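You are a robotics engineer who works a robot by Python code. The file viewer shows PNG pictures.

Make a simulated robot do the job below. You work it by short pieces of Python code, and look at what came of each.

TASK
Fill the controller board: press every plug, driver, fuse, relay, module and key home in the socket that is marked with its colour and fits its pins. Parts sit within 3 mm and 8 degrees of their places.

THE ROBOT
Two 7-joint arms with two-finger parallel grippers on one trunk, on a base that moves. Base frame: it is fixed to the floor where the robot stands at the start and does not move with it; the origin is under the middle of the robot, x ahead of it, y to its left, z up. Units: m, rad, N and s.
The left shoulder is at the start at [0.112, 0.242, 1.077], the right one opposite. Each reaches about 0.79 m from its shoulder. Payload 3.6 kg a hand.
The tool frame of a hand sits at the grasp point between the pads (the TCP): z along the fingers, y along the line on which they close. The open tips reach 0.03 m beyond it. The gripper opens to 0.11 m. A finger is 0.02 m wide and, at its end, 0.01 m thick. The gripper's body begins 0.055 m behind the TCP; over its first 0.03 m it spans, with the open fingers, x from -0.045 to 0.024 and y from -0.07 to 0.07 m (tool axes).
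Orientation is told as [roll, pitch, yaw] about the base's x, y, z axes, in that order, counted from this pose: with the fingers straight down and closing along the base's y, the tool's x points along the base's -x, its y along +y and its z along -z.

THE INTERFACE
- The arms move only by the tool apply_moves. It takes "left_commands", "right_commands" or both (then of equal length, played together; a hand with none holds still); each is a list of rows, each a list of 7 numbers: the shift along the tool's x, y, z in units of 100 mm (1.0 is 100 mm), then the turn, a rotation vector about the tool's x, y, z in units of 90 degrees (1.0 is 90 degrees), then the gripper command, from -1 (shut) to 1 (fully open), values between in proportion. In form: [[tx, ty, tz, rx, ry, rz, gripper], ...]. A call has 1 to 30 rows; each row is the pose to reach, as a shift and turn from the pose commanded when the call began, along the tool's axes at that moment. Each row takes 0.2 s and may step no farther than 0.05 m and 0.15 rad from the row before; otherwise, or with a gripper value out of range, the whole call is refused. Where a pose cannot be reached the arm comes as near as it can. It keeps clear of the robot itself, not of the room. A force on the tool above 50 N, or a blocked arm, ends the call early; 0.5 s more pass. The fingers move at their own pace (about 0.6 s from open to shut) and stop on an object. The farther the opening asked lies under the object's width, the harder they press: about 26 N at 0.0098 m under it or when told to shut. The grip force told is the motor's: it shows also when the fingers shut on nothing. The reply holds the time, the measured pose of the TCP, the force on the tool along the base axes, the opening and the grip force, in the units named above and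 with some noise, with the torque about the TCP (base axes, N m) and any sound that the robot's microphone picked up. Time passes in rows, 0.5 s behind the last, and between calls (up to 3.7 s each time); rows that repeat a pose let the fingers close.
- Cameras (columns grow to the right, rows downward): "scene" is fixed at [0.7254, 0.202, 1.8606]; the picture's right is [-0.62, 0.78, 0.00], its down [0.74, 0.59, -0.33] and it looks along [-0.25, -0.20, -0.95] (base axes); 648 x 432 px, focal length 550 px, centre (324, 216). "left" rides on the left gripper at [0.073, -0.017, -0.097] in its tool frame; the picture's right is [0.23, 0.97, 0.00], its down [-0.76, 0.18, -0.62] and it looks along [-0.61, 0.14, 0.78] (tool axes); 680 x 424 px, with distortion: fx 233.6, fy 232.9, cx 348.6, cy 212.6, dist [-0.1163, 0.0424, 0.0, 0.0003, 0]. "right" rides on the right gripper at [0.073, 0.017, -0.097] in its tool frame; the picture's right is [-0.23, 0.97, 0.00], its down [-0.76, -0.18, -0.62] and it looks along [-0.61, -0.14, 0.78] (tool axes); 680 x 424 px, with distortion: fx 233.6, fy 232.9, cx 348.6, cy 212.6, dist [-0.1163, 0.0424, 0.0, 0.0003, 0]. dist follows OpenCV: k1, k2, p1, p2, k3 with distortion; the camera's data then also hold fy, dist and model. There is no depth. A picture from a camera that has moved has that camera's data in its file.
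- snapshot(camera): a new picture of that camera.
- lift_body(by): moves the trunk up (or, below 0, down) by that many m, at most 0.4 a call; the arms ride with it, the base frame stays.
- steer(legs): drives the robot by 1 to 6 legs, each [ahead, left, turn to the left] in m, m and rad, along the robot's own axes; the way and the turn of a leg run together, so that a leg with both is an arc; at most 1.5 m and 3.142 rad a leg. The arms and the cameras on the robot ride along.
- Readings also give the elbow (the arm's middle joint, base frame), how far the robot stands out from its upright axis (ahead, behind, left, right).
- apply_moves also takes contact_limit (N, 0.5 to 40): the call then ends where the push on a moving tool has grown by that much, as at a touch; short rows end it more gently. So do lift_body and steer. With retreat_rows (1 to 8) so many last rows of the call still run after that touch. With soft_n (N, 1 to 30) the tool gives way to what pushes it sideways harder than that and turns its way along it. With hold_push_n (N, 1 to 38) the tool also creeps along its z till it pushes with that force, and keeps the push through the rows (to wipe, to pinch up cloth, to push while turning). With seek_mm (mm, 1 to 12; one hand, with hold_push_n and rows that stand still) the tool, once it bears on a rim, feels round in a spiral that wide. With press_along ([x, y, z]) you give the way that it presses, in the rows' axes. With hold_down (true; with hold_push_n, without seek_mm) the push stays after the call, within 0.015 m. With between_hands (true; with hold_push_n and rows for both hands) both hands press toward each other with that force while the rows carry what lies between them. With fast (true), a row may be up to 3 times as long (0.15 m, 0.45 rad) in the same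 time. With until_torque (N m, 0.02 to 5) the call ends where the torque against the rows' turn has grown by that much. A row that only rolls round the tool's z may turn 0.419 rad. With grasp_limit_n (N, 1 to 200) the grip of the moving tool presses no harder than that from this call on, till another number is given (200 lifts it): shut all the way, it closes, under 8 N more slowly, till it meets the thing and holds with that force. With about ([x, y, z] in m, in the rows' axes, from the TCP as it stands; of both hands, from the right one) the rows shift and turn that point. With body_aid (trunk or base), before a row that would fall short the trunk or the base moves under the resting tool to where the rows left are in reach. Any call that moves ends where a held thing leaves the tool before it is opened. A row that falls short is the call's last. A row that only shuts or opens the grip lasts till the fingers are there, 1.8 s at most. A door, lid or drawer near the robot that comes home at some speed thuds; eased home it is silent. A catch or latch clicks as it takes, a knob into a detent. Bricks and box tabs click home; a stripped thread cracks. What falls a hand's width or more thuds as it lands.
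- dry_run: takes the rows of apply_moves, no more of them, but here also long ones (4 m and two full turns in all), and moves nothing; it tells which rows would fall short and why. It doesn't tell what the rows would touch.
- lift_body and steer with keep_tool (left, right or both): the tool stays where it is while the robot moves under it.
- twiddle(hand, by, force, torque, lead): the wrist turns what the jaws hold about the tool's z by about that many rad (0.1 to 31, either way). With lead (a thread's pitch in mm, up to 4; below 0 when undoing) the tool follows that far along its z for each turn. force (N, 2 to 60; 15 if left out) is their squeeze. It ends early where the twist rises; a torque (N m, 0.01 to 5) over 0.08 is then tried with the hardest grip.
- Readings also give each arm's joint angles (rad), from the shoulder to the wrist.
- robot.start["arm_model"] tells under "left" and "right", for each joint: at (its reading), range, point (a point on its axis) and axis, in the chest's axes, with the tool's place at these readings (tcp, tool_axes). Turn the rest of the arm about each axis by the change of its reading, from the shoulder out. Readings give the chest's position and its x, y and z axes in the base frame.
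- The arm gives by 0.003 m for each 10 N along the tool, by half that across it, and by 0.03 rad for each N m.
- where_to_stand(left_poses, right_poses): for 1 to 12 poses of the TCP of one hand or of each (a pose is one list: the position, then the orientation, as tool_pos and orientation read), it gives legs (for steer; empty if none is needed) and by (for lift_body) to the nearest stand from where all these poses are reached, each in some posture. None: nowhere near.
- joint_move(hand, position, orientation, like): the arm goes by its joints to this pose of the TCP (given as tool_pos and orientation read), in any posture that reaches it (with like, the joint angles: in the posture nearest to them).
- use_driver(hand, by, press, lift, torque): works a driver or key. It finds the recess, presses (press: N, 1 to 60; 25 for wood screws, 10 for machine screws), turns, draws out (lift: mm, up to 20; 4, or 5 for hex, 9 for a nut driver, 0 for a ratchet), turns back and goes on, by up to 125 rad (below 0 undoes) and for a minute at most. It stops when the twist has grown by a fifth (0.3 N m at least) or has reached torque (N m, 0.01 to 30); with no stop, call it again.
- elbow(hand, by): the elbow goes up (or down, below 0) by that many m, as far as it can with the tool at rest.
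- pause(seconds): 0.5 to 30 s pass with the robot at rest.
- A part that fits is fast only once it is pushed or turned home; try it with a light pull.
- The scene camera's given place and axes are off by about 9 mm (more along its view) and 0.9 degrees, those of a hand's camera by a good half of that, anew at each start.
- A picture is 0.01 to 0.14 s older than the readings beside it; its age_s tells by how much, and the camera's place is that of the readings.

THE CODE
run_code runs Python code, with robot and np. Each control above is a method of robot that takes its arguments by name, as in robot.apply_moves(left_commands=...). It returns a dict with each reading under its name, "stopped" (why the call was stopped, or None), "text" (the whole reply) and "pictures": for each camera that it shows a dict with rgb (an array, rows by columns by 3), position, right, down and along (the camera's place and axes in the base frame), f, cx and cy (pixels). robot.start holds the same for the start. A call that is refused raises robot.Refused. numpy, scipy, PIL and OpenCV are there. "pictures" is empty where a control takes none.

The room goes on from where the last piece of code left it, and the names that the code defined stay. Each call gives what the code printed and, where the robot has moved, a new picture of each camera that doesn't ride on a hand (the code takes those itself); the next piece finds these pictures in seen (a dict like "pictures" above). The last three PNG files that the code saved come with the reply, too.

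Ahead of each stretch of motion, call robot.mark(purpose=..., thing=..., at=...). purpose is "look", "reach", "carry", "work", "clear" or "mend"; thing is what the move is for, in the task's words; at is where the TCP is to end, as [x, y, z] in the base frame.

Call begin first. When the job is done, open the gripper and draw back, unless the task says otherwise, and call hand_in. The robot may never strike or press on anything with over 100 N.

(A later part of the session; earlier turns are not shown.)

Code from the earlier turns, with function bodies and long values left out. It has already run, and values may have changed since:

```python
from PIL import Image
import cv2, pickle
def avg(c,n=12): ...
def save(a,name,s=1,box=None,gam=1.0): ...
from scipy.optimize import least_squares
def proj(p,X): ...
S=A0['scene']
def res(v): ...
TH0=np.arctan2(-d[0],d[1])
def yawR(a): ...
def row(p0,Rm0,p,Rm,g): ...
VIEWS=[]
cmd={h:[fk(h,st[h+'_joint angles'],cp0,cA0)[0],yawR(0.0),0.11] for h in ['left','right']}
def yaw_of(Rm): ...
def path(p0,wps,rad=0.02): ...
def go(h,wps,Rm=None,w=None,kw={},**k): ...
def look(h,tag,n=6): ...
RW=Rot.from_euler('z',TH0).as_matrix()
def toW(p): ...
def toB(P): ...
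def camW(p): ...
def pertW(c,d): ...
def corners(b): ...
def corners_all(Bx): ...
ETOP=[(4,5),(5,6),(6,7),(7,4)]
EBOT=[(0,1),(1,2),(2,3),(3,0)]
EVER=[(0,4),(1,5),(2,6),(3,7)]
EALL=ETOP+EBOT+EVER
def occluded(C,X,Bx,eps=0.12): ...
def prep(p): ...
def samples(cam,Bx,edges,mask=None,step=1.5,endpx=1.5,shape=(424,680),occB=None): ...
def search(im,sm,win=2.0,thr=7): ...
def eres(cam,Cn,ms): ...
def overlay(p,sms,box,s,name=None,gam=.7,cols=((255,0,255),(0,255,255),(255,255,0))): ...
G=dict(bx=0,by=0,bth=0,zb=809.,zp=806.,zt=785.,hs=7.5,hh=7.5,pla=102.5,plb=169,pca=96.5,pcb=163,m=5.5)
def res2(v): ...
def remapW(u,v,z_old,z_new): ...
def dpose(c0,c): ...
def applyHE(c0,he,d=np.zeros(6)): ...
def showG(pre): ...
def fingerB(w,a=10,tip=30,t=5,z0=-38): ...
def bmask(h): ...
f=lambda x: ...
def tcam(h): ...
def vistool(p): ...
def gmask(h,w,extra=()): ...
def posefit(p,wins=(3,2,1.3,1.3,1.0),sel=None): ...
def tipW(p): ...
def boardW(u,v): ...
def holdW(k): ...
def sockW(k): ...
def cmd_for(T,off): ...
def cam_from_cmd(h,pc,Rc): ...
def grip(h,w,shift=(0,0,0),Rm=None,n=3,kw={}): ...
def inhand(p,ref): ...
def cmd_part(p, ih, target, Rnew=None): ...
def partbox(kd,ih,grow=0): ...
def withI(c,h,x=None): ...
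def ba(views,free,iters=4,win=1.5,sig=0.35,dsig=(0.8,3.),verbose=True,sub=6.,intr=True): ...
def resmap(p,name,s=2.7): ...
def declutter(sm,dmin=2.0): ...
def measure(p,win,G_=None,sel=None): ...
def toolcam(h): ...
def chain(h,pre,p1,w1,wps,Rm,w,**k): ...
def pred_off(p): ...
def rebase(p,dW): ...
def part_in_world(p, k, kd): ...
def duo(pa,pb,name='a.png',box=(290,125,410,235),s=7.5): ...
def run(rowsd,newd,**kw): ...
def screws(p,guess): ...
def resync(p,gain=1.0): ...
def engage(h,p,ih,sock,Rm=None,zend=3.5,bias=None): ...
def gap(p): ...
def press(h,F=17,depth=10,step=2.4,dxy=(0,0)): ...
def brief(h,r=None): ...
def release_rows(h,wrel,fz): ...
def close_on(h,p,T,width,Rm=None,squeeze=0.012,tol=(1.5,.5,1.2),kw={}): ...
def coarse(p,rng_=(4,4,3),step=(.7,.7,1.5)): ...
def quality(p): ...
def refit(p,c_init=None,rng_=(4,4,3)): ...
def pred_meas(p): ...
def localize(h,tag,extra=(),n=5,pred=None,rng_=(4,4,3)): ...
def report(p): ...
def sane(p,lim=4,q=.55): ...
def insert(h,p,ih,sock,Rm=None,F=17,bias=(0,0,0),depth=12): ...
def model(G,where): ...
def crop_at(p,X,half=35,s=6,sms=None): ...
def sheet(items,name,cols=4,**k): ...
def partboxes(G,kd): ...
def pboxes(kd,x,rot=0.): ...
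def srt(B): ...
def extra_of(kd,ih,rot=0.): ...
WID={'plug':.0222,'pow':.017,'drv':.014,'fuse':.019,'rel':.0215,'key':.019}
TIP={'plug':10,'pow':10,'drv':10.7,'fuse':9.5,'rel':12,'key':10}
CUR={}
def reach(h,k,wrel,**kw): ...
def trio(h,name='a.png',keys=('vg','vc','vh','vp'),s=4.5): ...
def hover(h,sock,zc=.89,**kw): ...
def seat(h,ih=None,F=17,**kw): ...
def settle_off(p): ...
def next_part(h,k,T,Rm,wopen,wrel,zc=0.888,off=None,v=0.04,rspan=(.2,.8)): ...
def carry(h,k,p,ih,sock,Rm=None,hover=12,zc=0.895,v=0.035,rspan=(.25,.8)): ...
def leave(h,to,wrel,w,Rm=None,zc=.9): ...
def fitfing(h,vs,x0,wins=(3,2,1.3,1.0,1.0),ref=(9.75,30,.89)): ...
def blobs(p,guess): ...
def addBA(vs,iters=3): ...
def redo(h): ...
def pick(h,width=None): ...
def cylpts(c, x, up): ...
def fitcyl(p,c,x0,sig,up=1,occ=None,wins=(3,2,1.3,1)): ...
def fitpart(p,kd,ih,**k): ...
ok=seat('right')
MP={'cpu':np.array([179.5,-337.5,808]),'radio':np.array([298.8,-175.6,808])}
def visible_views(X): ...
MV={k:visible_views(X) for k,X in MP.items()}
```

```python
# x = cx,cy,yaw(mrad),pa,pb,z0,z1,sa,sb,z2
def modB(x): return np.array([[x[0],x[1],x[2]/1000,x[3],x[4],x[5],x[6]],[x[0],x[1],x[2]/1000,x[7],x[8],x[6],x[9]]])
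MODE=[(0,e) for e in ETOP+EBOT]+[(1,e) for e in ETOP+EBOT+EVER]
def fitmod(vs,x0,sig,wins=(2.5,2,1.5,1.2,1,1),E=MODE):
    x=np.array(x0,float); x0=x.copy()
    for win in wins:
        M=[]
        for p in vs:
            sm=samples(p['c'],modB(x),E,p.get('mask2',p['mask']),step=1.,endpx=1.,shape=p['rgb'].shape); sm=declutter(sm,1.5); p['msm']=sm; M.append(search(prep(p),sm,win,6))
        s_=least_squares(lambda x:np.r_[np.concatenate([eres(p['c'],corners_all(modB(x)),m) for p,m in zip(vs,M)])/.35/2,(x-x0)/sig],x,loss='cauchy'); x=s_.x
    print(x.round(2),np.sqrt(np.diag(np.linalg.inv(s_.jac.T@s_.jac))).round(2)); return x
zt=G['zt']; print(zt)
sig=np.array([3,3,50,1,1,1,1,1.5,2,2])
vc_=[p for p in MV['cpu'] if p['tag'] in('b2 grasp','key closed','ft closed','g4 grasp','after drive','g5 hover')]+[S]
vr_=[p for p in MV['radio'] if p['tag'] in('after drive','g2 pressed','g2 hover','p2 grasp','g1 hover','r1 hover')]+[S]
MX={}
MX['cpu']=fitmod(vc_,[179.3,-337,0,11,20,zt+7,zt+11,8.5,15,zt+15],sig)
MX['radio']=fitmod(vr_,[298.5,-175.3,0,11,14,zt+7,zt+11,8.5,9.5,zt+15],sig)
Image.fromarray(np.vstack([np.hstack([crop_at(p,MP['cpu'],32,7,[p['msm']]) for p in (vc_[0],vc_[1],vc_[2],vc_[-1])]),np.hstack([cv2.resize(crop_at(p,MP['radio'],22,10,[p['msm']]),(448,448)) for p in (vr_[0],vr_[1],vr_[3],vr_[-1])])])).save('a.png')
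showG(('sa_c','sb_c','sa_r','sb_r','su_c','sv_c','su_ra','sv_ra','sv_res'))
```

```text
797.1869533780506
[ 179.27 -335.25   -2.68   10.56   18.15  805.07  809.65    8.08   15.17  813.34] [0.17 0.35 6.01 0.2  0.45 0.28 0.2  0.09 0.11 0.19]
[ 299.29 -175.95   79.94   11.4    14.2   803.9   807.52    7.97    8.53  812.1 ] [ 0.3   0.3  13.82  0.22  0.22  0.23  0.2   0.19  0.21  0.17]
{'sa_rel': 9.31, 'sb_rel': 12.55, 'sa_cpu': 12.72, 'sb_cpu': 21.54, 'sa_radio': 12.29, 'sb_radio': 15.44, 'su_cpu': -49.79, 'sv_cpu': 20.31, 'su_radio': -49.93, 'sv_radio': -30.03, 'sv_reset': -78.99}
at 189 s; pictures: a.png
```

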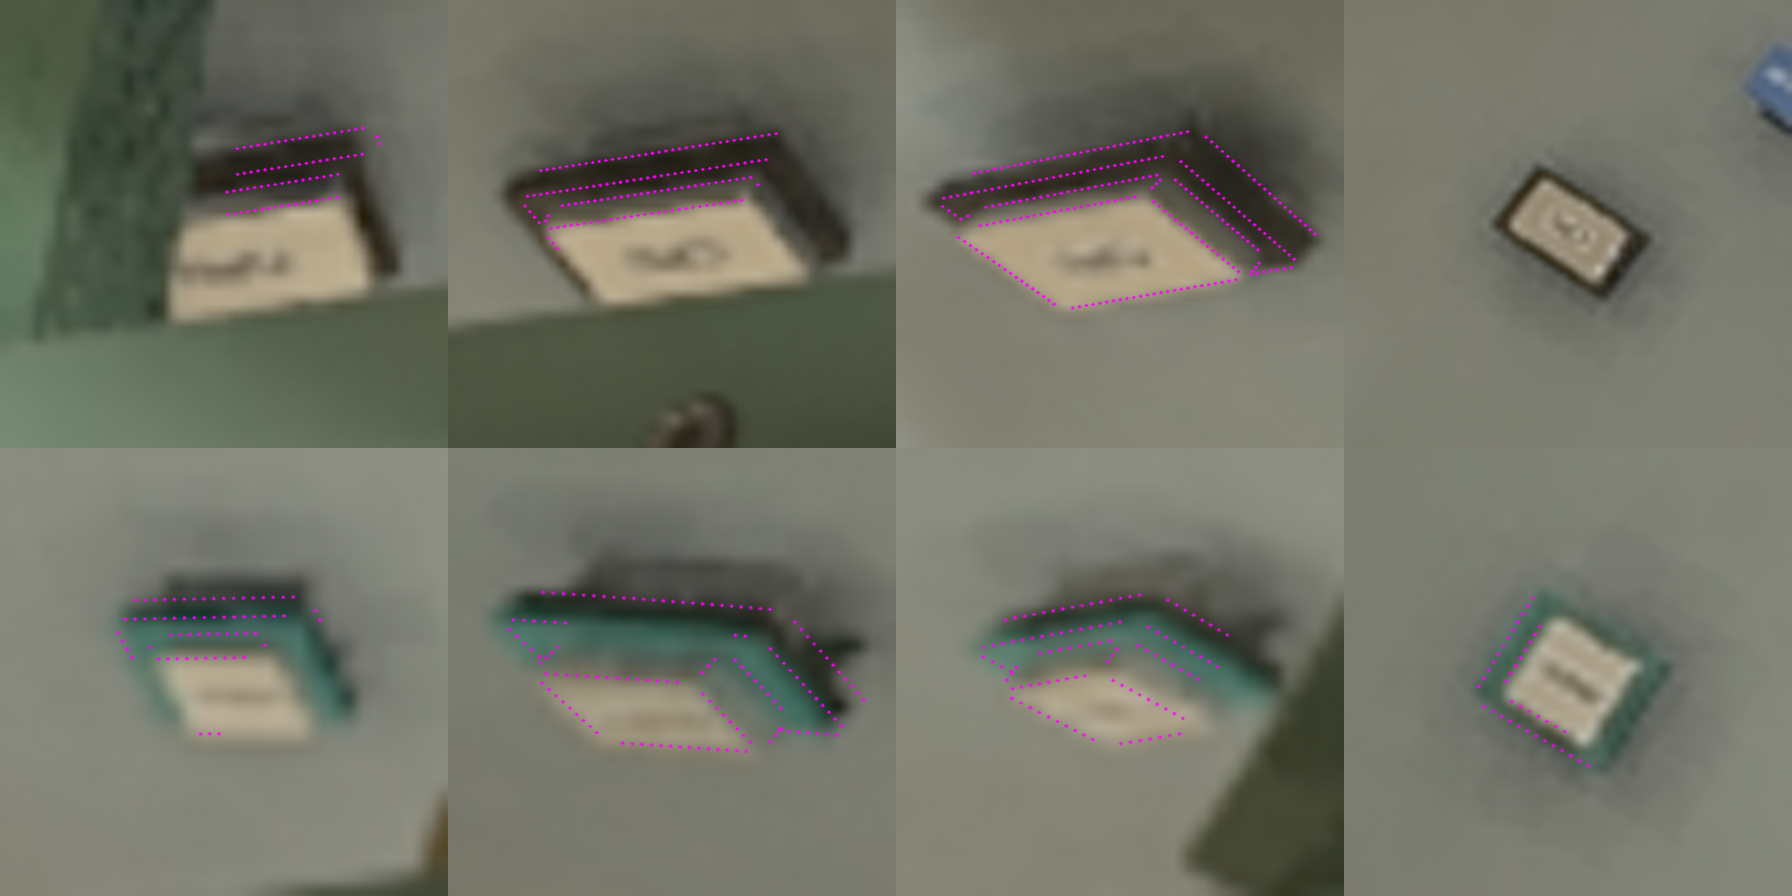

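```python
import inspect
sc=avg('scene',12)
save(sc['rgb'],'sc.png',2)
for k in ['cpu','radio']:
    print(k,proj(S['c'],np.r_[MX[k][:2],808]), proj(S['c'],sockW(k)))
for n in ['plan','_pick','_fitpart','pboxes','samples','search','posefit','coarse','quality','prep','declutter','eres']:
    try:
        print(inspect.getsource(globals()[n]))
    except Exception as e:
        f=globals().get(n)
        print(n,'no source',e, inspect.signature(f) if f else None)
print(MODE,EALL,ETOP,EVER,TIP,WID)
```

```text
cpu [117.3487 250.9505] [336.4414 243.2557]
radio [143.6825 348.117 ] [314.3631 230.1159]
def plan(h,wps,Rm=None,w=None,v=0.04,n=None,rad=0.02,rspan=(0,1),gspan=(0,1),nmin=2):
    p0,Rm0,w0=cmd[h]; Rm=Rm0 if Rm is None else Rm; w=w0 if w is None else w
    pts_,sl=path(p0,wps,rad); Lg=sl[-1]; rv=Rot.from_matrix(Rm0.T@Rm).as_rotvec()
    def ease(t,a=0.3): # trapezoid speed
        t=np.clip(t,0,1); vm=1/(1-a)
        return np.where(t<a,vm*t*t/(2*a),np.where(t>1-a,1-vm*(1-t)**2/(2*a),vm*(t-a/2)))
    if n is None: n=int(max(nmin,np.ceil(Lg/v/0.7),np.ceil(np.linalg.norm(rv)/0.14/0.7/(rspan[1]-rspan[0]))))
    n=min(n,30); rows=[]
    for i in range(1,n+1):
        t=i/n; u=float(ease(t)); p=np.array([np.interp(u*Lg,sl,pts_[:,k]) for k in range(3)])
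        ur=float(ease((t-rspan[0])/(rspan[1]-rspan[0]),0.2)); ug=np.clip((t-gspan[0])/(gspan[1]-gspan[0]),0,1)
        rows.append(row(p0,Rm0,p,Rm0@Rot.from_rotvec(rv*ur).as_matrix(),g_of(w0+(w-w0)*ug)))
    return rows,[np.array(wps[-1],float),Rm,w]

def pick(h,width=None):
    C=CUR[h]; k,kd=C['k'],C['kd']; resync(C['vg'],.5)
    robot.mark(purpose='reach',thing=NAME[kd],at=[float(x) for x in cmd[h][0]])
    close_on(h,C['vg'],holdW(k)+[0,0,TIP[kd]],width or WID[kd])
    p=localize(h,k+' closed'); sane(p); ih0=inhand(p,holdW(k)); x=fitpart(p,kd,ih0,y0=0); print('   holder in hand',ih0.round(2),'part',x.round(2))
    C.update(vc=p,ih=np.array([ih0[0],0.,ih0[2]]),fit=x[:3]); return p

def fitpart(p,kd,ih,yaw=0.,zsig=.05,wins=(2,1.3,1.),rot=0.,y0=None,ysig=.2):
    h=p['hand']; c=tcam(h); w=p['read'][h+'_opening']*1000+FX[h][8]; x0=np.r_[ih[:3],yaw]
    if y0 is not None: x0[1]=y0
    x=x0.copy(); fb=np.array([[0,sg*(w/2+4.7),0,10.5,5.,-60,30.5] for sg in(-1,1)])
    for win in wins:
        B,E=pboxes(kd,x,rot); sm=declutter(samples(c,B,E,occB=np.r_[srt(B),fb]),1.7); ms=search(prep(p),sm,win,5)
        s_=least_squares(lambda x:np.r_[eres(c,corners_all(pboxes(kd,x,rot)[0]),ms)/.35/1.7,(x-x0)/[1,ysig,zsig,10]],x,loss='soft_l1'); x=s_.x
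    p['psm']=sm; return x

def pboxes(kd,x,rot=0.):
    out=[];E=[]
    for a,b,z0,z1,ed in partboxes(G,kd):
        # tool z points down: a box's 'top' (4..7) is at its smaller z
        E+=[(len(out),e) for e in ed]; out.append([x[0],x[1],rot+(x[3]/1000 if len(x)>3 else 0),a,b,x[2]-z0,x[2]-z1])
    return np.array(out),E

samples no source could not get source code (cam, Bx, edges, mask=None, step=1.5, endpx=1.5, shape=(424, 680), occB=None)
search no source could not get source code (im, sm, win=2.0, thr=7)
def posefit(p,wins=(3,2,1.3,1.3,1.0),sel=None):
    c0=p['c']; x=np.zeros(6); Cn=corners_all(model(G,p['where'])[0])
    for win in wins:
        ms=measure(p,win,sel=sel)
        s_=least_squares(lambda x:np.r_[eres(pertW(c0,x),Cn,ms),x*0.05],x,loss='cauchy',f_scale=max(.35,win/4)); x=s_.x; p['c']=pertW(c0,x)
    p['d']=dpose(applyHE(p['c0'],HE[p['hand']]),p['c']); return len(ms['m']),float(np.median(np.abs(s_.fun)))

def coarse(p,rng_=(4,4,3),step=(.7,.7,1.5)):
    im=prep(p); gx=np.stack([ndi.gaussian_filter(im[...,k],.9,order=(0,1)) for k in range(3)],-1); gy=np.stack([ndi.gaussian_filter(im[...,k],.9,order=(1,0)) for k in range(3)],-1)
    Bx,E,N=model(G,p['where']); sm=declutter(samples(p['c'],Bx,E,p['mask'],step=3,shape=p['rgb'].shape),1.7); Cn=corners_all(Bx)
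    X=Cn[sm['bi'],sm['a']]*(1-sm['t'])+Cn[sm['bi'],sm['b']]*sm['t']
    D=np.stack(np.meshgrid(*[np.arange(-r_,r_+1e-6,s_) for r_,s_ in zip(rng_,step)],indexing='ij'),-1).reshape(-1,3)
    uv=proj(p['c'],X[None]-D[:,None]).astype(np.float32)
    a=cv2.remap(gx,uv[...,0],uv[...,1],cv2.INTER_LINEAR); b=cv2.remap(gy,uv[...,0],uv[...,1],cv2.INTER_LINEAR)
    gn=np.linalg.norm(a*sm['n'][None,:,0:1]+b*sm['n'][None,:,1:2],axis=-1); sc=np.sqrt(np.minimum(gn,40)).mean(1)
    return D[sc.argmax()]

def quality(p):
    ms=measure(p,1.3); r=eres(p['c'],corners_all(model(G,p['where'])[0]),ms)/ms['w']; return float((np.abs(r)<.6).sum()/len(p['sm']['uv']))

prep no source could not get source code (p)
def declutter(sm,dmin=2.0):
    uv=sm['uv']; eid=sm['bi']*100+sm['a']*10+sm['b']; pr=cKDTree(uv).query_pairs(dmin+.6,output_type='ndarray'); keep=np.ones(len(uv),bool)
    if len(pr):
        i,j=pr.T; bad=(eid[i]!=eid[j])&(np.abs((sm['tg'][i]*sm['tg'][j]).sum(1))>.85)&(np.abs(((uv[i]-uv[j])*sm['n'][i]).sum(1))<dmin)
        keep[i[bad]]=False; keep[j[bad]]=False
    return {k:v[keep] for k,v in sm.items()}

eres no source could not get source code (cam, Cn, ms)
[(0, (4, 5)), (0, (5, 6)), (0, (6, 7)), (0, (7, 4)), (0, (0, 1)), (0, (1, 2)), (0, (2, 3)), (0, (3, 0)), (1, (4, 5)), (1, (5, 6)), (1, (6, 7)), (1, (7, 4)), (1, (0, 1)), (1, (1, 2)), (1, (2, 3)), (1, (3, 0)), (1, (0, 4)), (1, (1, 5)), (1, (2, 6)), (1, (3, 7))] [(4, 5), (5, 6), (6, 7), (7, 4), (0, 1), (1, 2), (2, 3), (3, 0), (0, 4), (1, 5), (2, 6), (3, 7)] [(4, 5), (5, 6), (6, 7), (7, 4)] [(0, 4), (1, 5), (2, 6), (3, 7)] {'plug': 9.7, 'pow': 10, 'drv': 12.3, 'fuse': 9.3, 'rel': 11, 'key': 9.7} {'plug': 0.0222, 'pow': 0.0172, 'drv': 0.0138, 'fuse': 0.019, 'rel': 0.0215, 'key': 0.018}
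at 189 s; pictures: sc.png
```

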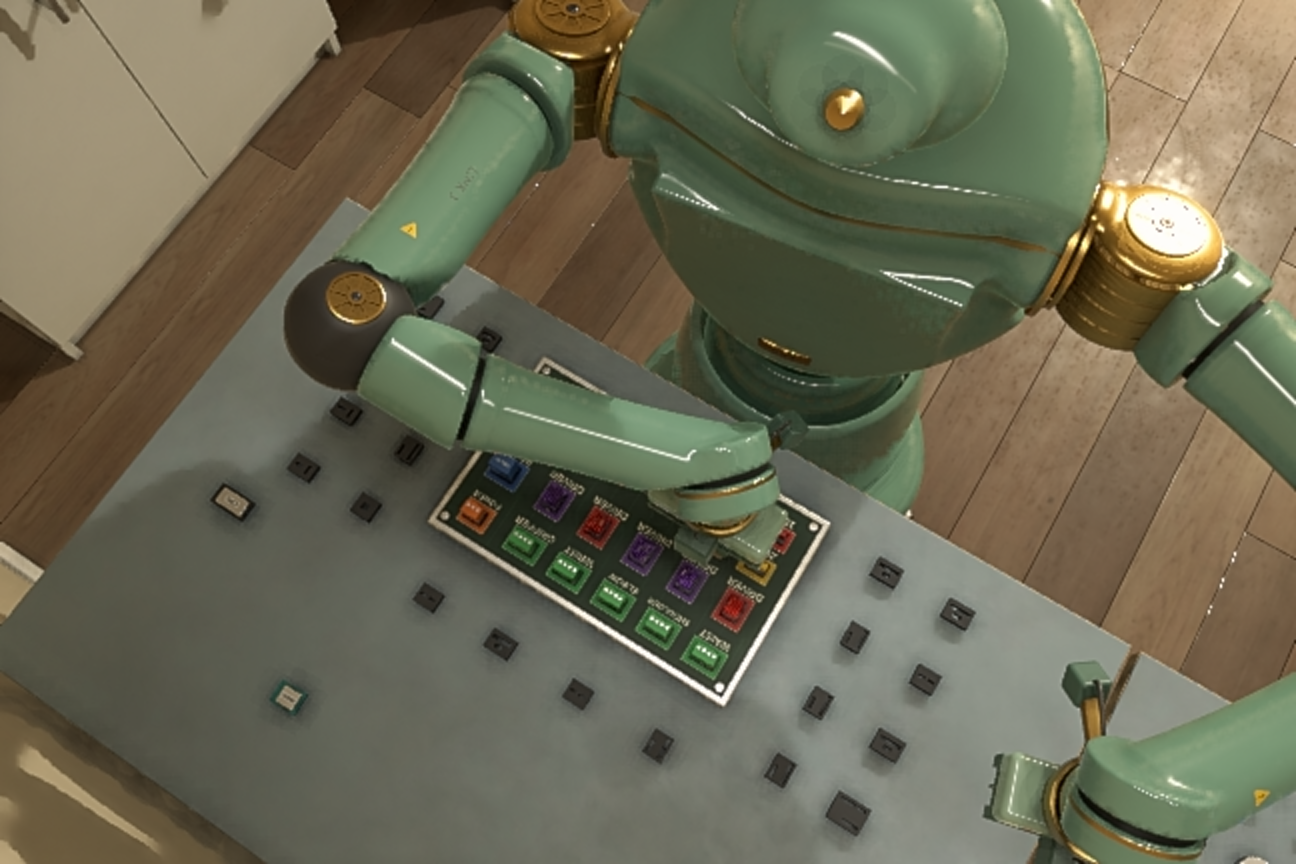

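```python
p=VIEWS[-1]; print(p['tag']); save(p['rgb'],'r.png',2,gam=.8)
def dry(h,poses):
    p0,Rm0,w0=cmd[h]
    r=robot.dry_run(**{h+'_commands':[[float(x) for x in row(p0,Rm0,np.array(p),Rm,0)] for p,Rm in poses]})
    return r['text']
for nm,a in(('0',0),('+90',np.pi/2),('-90',-np.pi/2)):
    R_=yawR(TH0+a)
    pr=toB(np.r_[MX['radio'][:2],830]); ps=toB(sockW('radio')+[0,0,33])
    print(nm,dry('right',[(cmd['right'][0]+[0,0,.04],cmd['right'][1]),(pr+[0,0,.04],R_),(pr,R_),(pr+[0,0,.06],R_),(ps+[0,0,.04],R_),(ps,R_)]))
```

```text
ft pressed
0 every row is in reach
+90 every row is in reach
-90 right hand would fall short: row 5, 6 (row 5: joint 3, 7 at its end (1 is at the shoulder); short by 0.109 m and 0.017 rad; another posture of the arm reaches the last pose; with body_aid the robot looks for a place from which the rows are in reach)
at 189 s; pictures: scene, r.png
```

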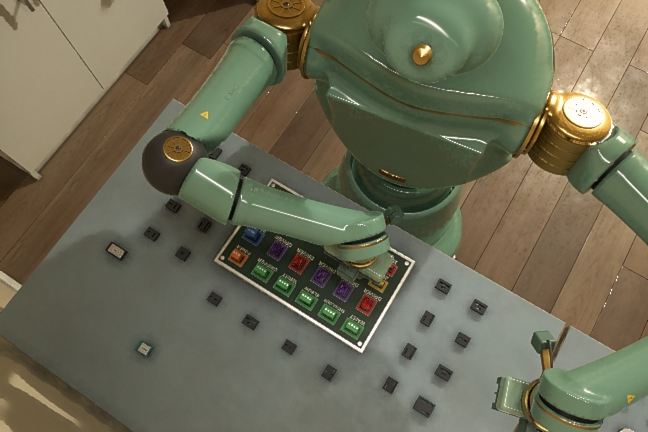

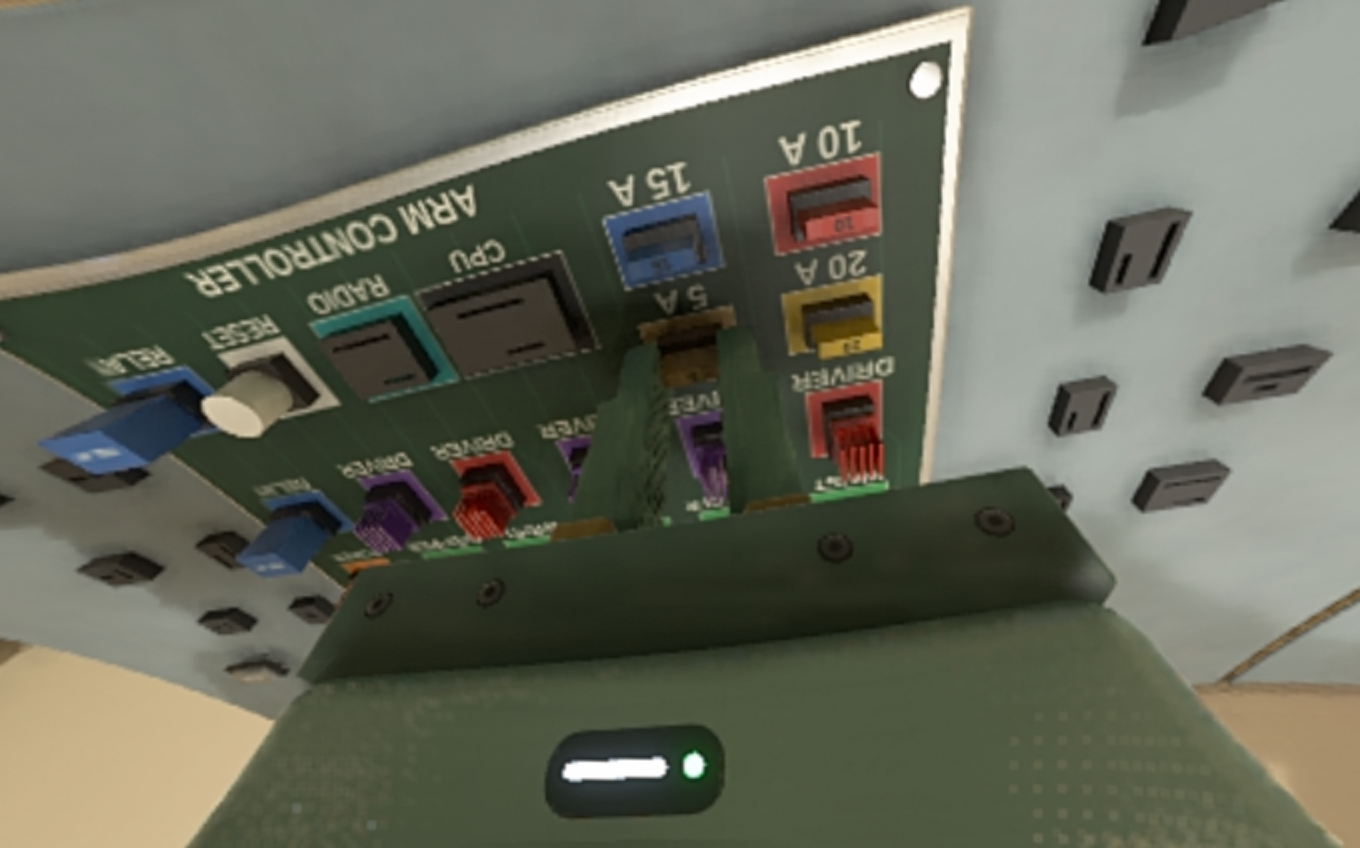

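```python
h='right'; RBk=yawR(TH0+G['bth']/1000)
next_part(h,'cpu',np.array([179.3,-336.3,829.]),RBk,0.056,0.029,zc=0.895)
p=localize(h,'cpu above',n=10); pA=p
save(p['rgb'],'r.png',2,gam=.8)
uv=proj(p['c'],np.r_[MX['cpu'][:2],808]).round().astype(int); print(uv)
save(p['rgb'],'z.png',8,box=(uv[0]-60,uv[1]-45,uv[0]+60,uv[1]+45),gam=.7)
```

```text
t 193.4 right cmd [ 0.7689 -0.3061  0.854 ] meas [0.7665, -0.3085, 0.8563] F [0.1, 0.4, -0.5] T [-0.01, 0.0, 0.01] open 0.0555 grip 0.0 q [1.95, 1.17, -1.81, 1.59, 2.14, -1.73, 1.09]
q 0.99 n 182 cpu above pt [ 177.41 -335.82  827.53] ori [ 6.  -2.2  2.6] | -cmd [-0.4 -2.5 -1.5] [ 6.  -2.2  1.6] | -meas [ 2.3 -0.4 -3.8] [ 7.  -3.2  5.3]
[348 172]
at 193 s; pictures: scene, r.png, z.png
```

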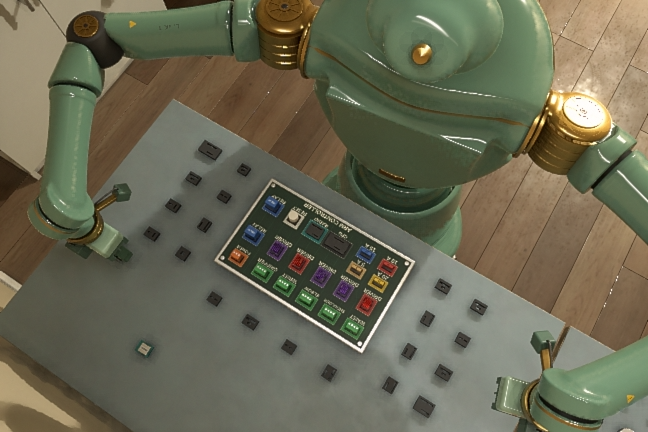

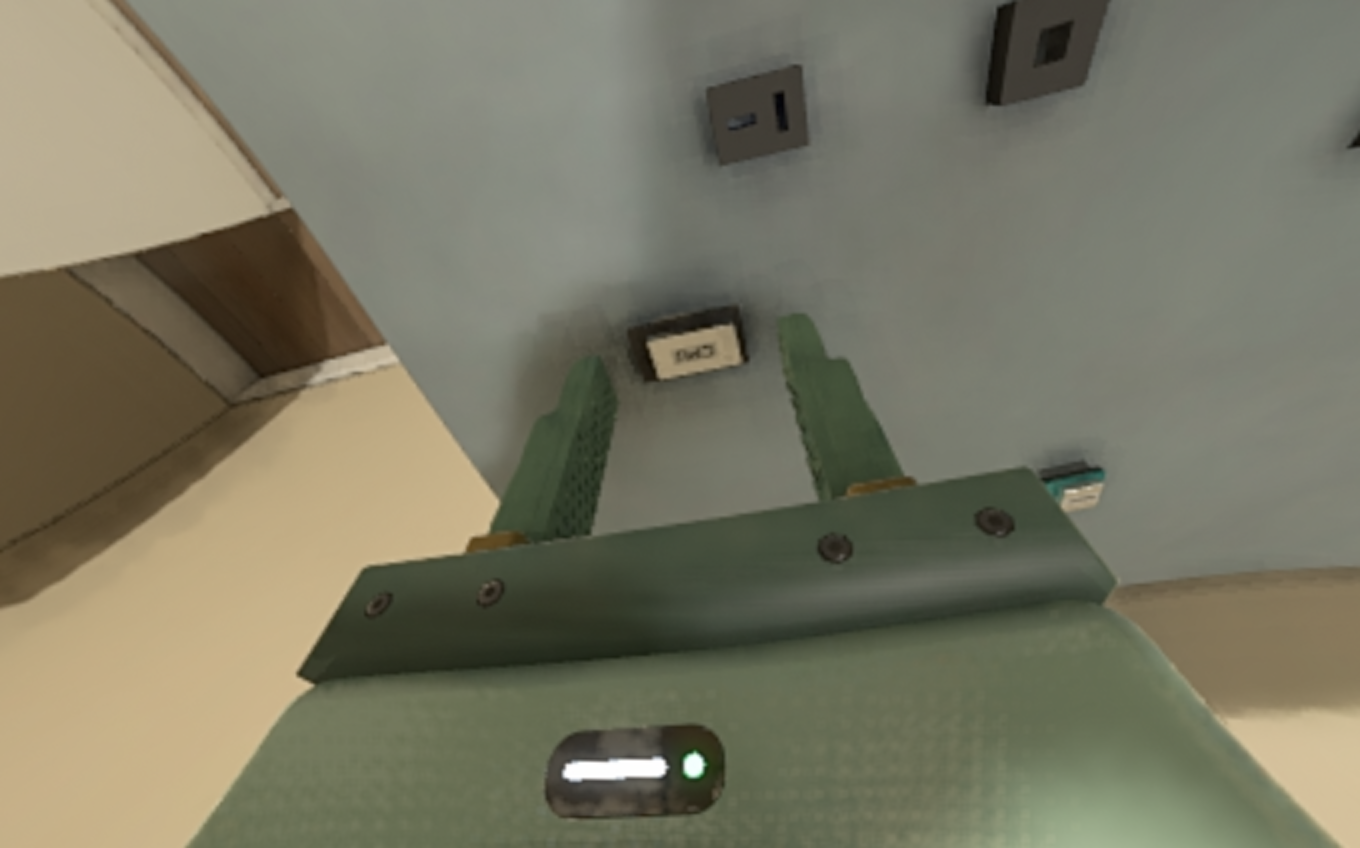

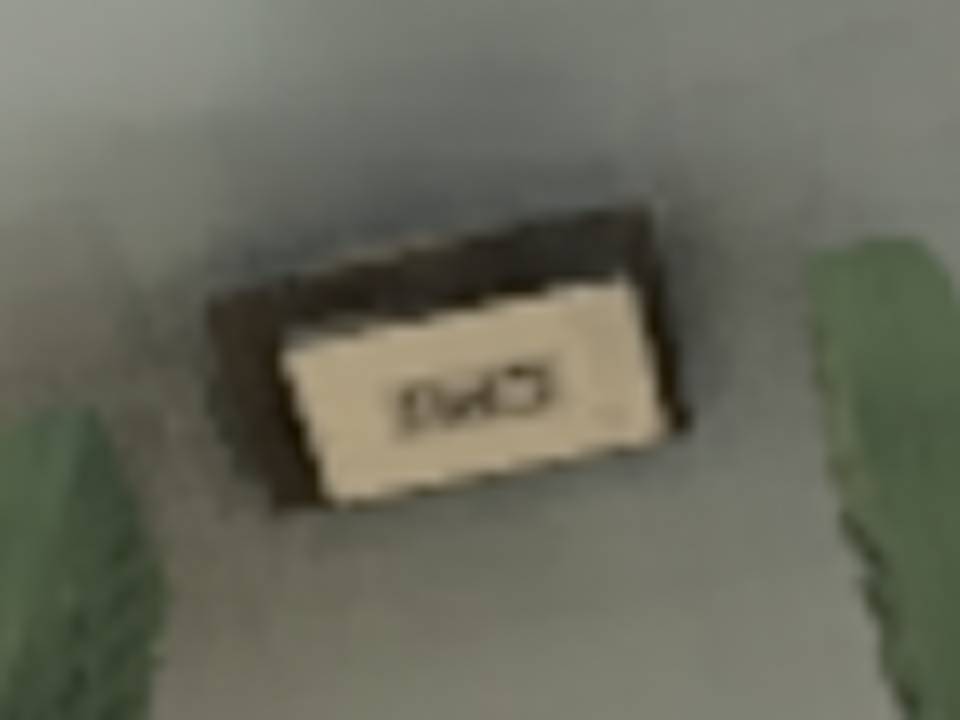

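```python
def views_of(X,dmax=420):
    out=[]
    for i,p in enumerate(VIEWS):
        if 'c' not in p: continue
        c=p['c']; d=X-c['position']; zc_=(c['R'].T@d)[2]
        if zc_<30: continue
        uv=proj(c,X); 
        if not(15<uv[0]<665 and 15<uv[1]<409): continue
        if np.hypot(*(c['R'].T@d)[:2])/zc_>1.9: continue
        if p['mask'][int(uv[1]),int(uv[0])]: continue
        if np.linalg.norm(d)<dmax: out.append((i,p['tag'],round(np.linalg.norm(d)),d.round(0).tolist(),uv.round(0).tolist()))
    return out
for o in views_of(np.r_[MX['cpu'][:2],808],330): print(o)
print()
for o in views_of(np.r_[MX['radio'][:2],808],330): print(o)
```

```text
Traceback (most recent call last):
  File "code79", line 13, in <module>
    for o in views_of(np.r_[MX['cpu'][:2],808],330): print(o)
             ~~~~~~~~^^^^^^^^^^^^^^^^^^^^^^^^^^^^^^
  File "code79", line 10, in views_of
    if p['mask'][int(uv[1]),int(uv[0])]: continue
       ~~~~~~~~~^^^^^^^^^^^^^^^^^^^^^^^
TypeError: 'NoneType' object is not subscriptable
at 193 s; pictures: none, as the robot has not moved
```

```python
def views_of(X,dmax=420):
    out=[]
    for i,p in enumerate(VIEWS):
        if 'c' not in p or p.get('mask') is None: continue
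        c=p['c']; d=X-c['position']; zc_=(c['R'].T@d)[2]
        if zc_<30: continue
        uv=proj(c,X); 
        if not(15<uv[0]<665 and 15<uv[1]<409): continue
        if np.hypot(*(c['R'].T@d)[:2])/zc_>1.9: continue
        if p['mask'][int(uv[1]),int(uv[0])]: continue
        if np.linalg.norm(d)<dmax: out.append((i,p['tag'],round(np.linalg.norm(d)),d.round(0).tolist(),uv.round(0).tolist()))
    return out
for o in views_of(np.r_[MX['cpu'][:2],808],330): print(o)
print()
for o in views_of(np.r_[MX['radio'][:2],808],330): print(o)
```

```text
(57, 'b2 grasp', 202, [141.0, -53.0, -135.0], [326.0, 251.0])
(62, 'key closed', 232, [140.0, -128.0, -133.0], [245.0, 264.0])
(78, 'ft grasp', 287, [102.0, -233.0, -132.0], [126.0, 253.0])
(79, 'ft closed', 286, [100.0, -233.0, -132.0], [124.0, 251.0])
(82, 'cpu above', 166, [78.0, -17.0, -145.0], [348.0, 172.0])
at 193 s; pictures: none, as the robot has not moved
```

```python
pA2=avg('right',30); pA['rgb']=pA2['rgb']; 
for k_ in list(pA.keys()):
    if k_.startswith('_') or k_ in('im','prep'): print('cached',k_)
print(pA.keys())
def tile(p,X,half=30,s=10,gam=.6):
    uv=proj(p['c'],X).round().astype(int); a=p['rgb'][uv[1]-half:uv[1]+half,uv[0]-half-10:uv[0]+half+10]
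    a=cv2.resize(np.asarray(a,np.float32),None,fx=s,fy=s,interpolation=cv2.INTER_CUBIC); return (255*(np.clip(a,0,255)/255)**gam).astype(np.uint8)
X=np.r_[MX['cpu'][:2],808]
t=[tile(VIEWS[i],X) for i in(57,62,78,82)]
Image.fromarray(np.vstack([np.hstack(t[:2]),np.hstack(t[2:])])).save('z.png')
Xr=np.r_[MX['radio'][:2],808]; print(proj(pA['c'],Xr))
save(pA['rgb'],'z2.png',14,box=(505,215,570,270),gam=.6)
```

```text
cached im
dict_keys(['position', 'right', 'down', 'along', 'f', 'cx', 'cy', 'fy', 'dist', 'model', 'age_s', 'rgb', 'hand', 'tag', 'cmd', 'read', 'c0', 'where', 'mask', 'c', 'im', 'sm', 'ms', 'N', 'd', 'q', 'off', 'eoff', 'emeas'])
[533.687  246.8126]
at 193 s; pictures: z.png, z2.png
```

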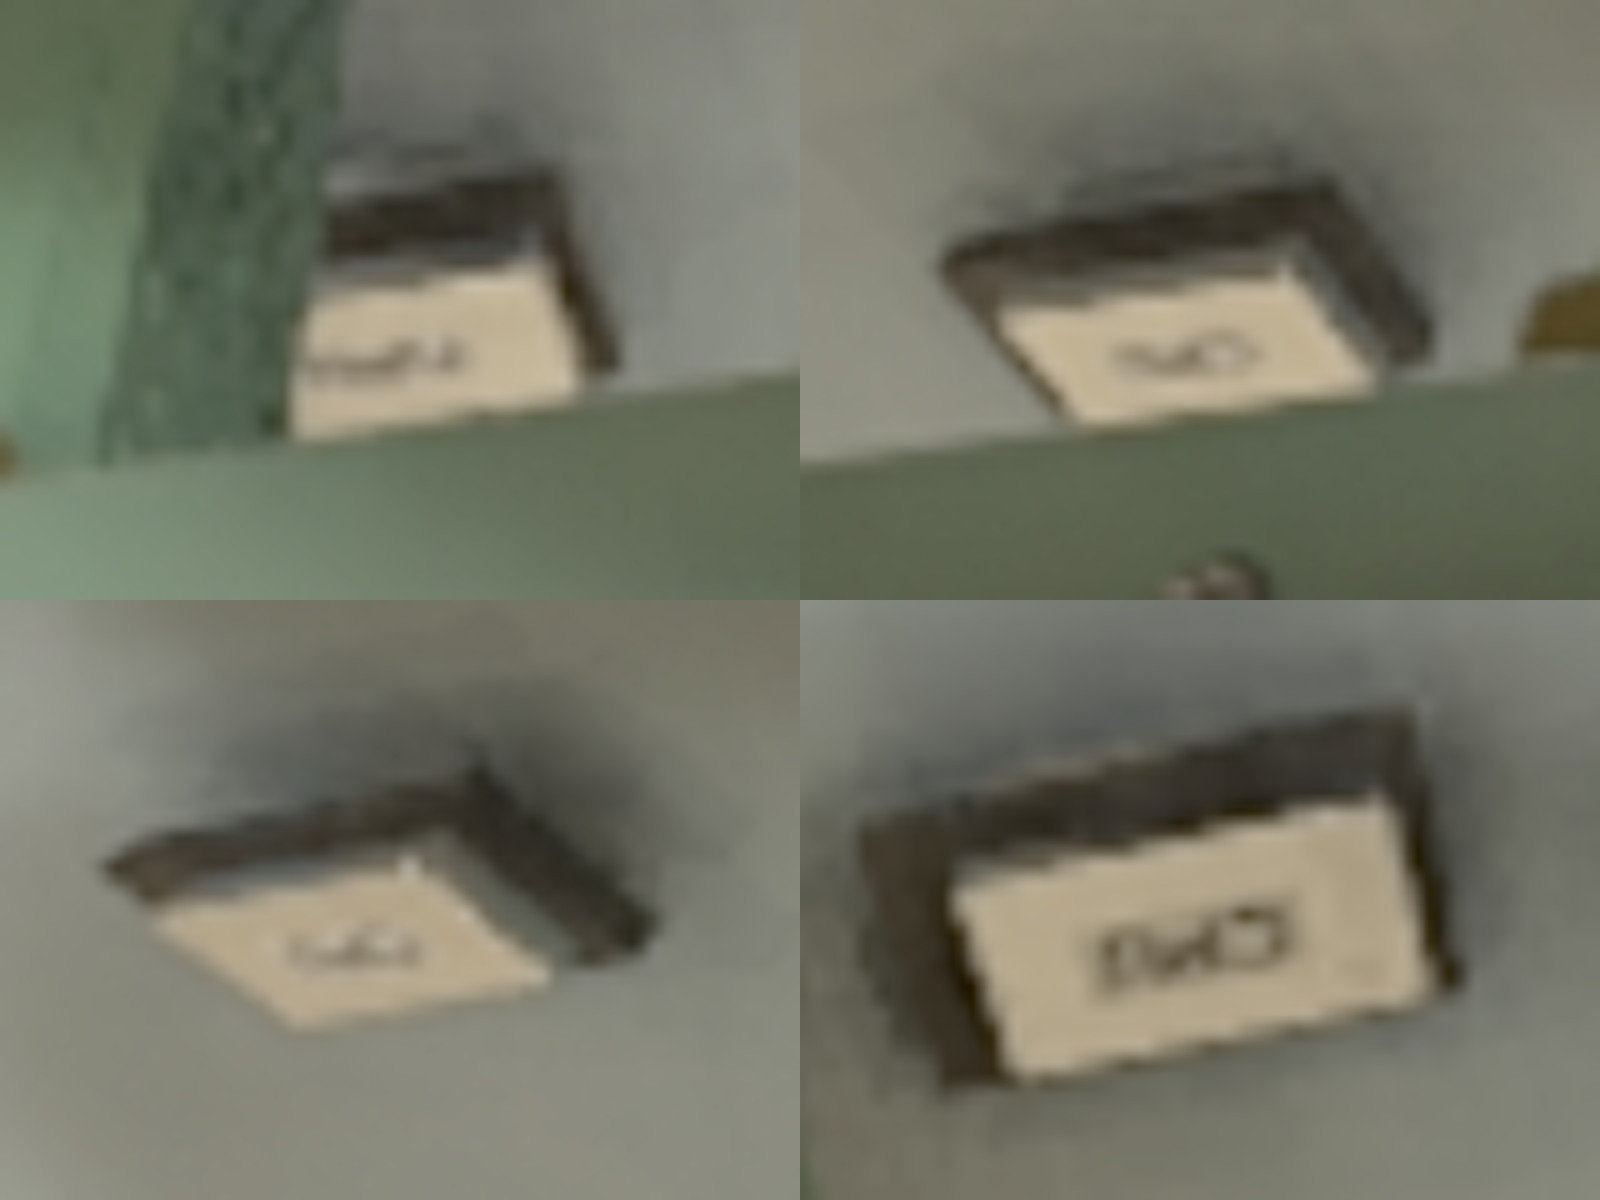

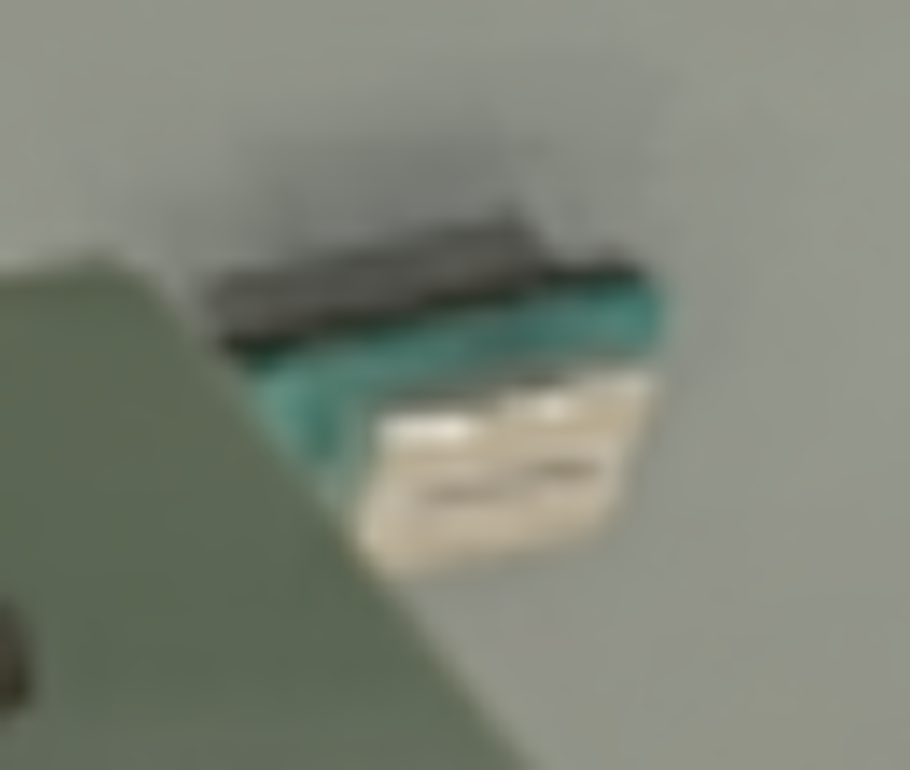

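```python
pA.pop('im',None); refit(pA)
def modB2(x):
    a=x[2]/1000; o=np.array([-np.sin(a),np.cos(a)])*x[10]
    return np.array([[x[0],x[1],a,x[3],x[4],x[5],x[6]],[x[0]+o[0],x[1]+o[1],a,x[7],x[8],x[6],x[9]]])
E2=[(0,e) for e in ETOP+[(0,1),(1,2),(2,3),(3,0)]]+[(1,e) for e in ETOP]
def fitmod2(vs,x0,sig,wins=(2.5,2,1.5,1.2,1,1),E=E2,thr=6):
    x=np.array(x0,float); x0=x.copy()
    for win in wins:
        M=[]
        for p in vs:
            sm=samples(p['c'],modB2(x),E,p.get('mask2',p['mask']),step=1.,endpx=1.,shape=p['rgb'].shape); sm=declutter(sm,1.2); p['msm']=sm; M.append(search(prep(p),sm,win,thr))
        s_=least_squares(lambda x:np.r_[np.concatenate([eres(p['c'],corners_all(modB2(x)),m) for p,m in zip(vs,M)])/.35/2,(x-x0)/sig],x,loss='cauchy'); x=s_.x
    print(x.round(2),np.sqrt(np.diag(np.linalg.inv(s_.jac.T@s_.jac))).round(2)); return x
vs=[VIEWS[i] for i in(57,62,78,82)]
xc=fitmod2(vs,[179.3,-337.5,0,11,20,806.5,808.5,8.1,15.2,812.5,2.5],np.array([2,2,50,1,1,1.5,1.5,1,1,2,2]))
def modsheet(vs,x,name,half=36,s=10):
    t=[crop_at(p,np.r_[x[:2],x[6]],half=half,s=s,sms=[samples(p['c'],modB2(x),E2,None,step=1.,endpx=0,shape=p['rgb'].shape)]) for p in vs]
    while len(t)%2: t.append(t[0]*0)
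    Image.fromarray(np.vstack([np.hstack(t[i:i+2]) for i in range(0,len(t),2)])).save(name)
modsheet(vs,xc,'z.png')
```

```text
q 0.99 n 182 cpu above pt [ 177.4  -335.83  827.52] ori [ 6.1 -2.5  2.6] | -cmd [-0.4 -2.5 -1.5] [ 6.1 -2.5  1.5] | -meas [ 2.3 -0.4 -3.8] [ 7.1 -3.5  5.2]
[ 179.28 -337.47   -4.99   10.63   19.73  805.05  809.1     8.14   15.04  813.4     1.92] [0.11 0.19 4.97 0.15 0.17 0.21 0.21 0.1  0.08 0.11 0.2 ]
at 193 s; pictures: z.png
```

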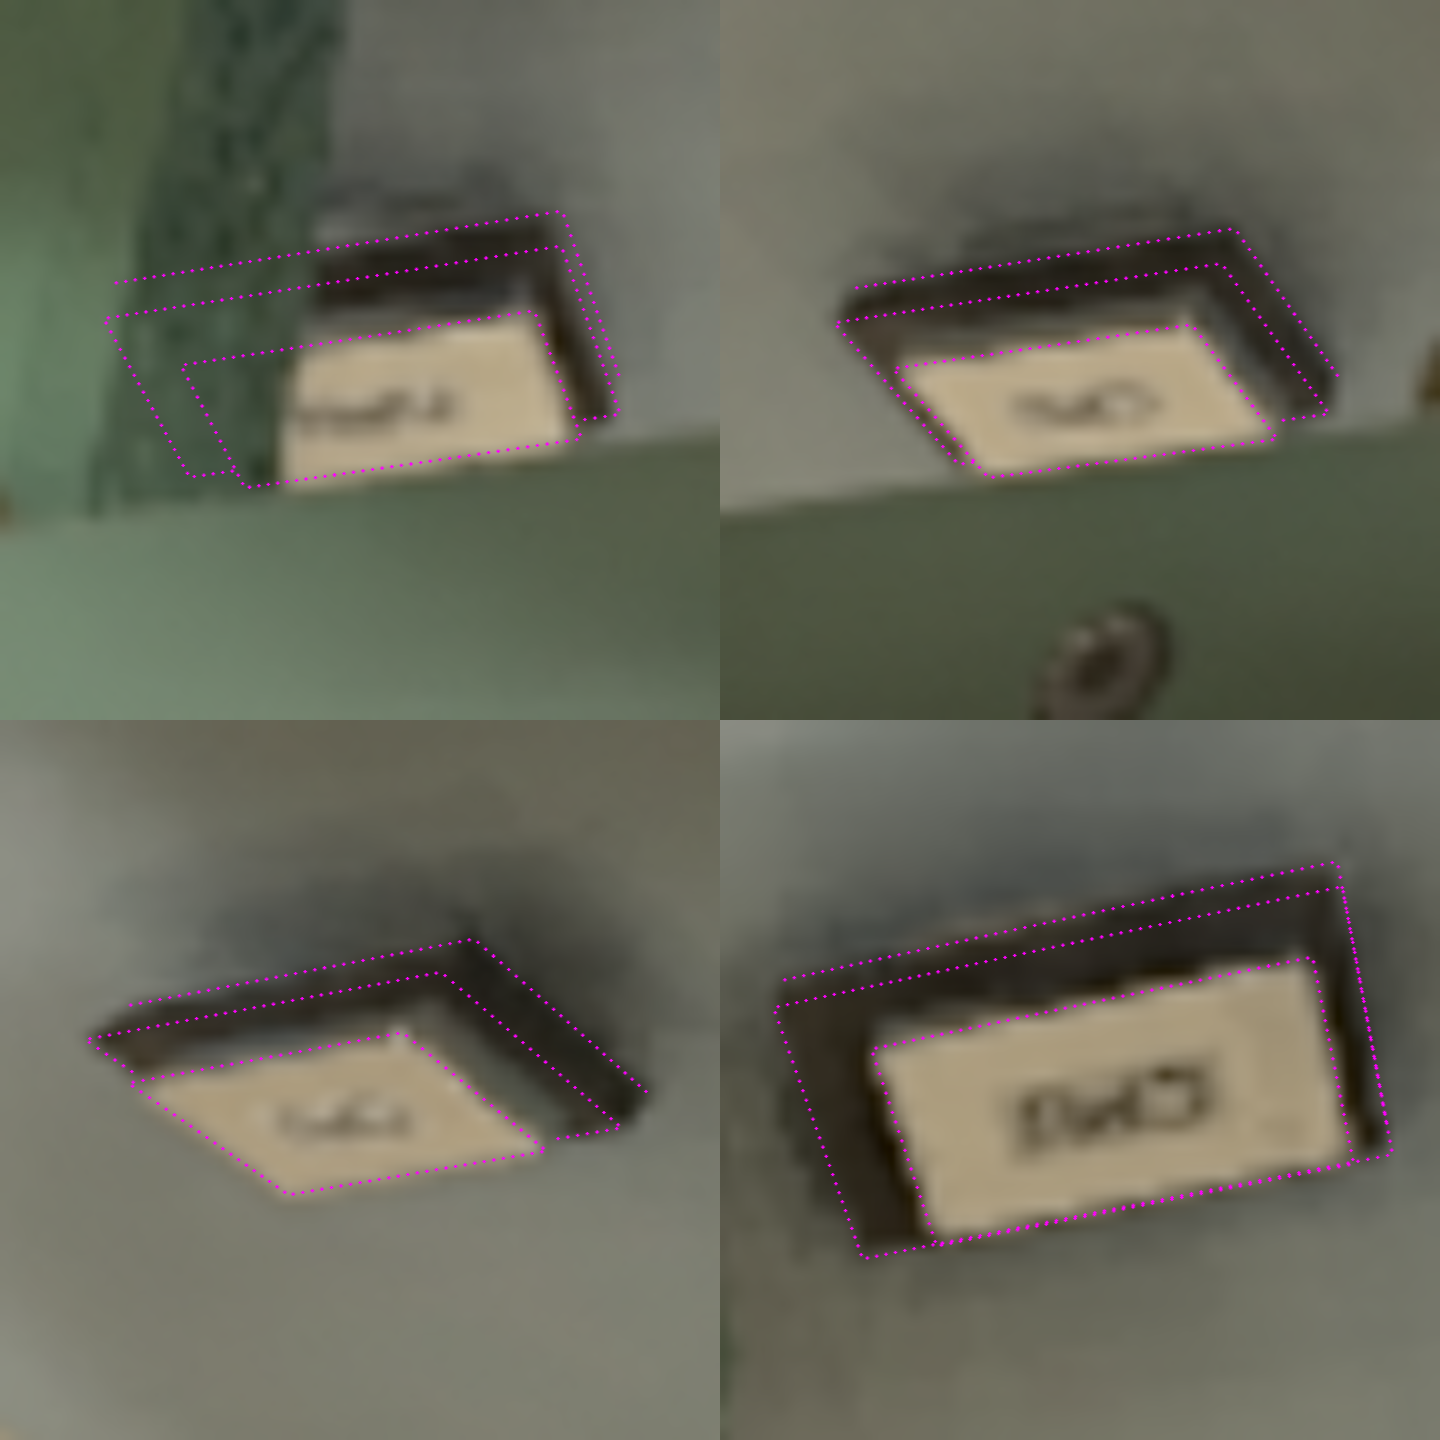

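```python
h='right'; resync(pA,.6)
Tg=np.array([xc[0],xc[1],812.9])
pg=cmd[h][0]+RW@(Tg-tipW(pA))/1000
robot.mark(purpose='reach',thing='CPU module',at=[float(x) for x in pg])
go(h,[pg],RBk,0.050,n=3)
p=localize(h,'cpu grasp',n=12); pG=p
x2=fitmod2([p],xc,np.array([2,2,30,.05,.05,.05,.05,.05,.05,.05,.05]))
print('tips - module',(tipW(p)-np.r_[x2[:2],804.5]).round(2))
save(p['rgb'],'r.png',2,gam=.8)
modsheet([p],x2,'z.png',half=55,s=7)
```

```text
cpu above pt [ 177.4  -335.83  827.52] ori [ 6.1 -2.5  2.6] | -cmd [-0.5 -2.6 -1.5] [ 2.5 -1.   0.6] | -meas [ 2.3 -0.4 -3.8] [ 7.1 -3.5  5.2]
t 194.6 right cmd [ 0.7709 -0.3075  0.8394] meas [0.7684, -0.3119, 0.842] F [-0.9, -0.5, -0.2] T [0.0, -0.01, 0.01] open 0.0496 grip 0.1 q [1.92, 1.16, -1.8, 1.57, 2.12, -1.69, 1.06]
q 0.99 n 190 cpu grasp pt [ 178.79 -337.88  812.79] ori [ 9.4 -2.4  2.9] | -cmd [-0.9 -2.9 -1.6] [ 9.4 -2.4  1.9] | -meas [ 2.2  1.1 -4.2] [ 8.4 -5.4  4.5]
[ 179.02 -337.49   -1.73   10.65   19.72  805.04  809.1     8.11   14.97  813.41    1.92] [0.07 0.09 5.21 0.05 0.05 0.05 0.05 0.06 0.09 0.05 0.05]
tips - module [-0.24 -0.39  8.29]
at 195 s; pictures: scene, r.png, z.png
```

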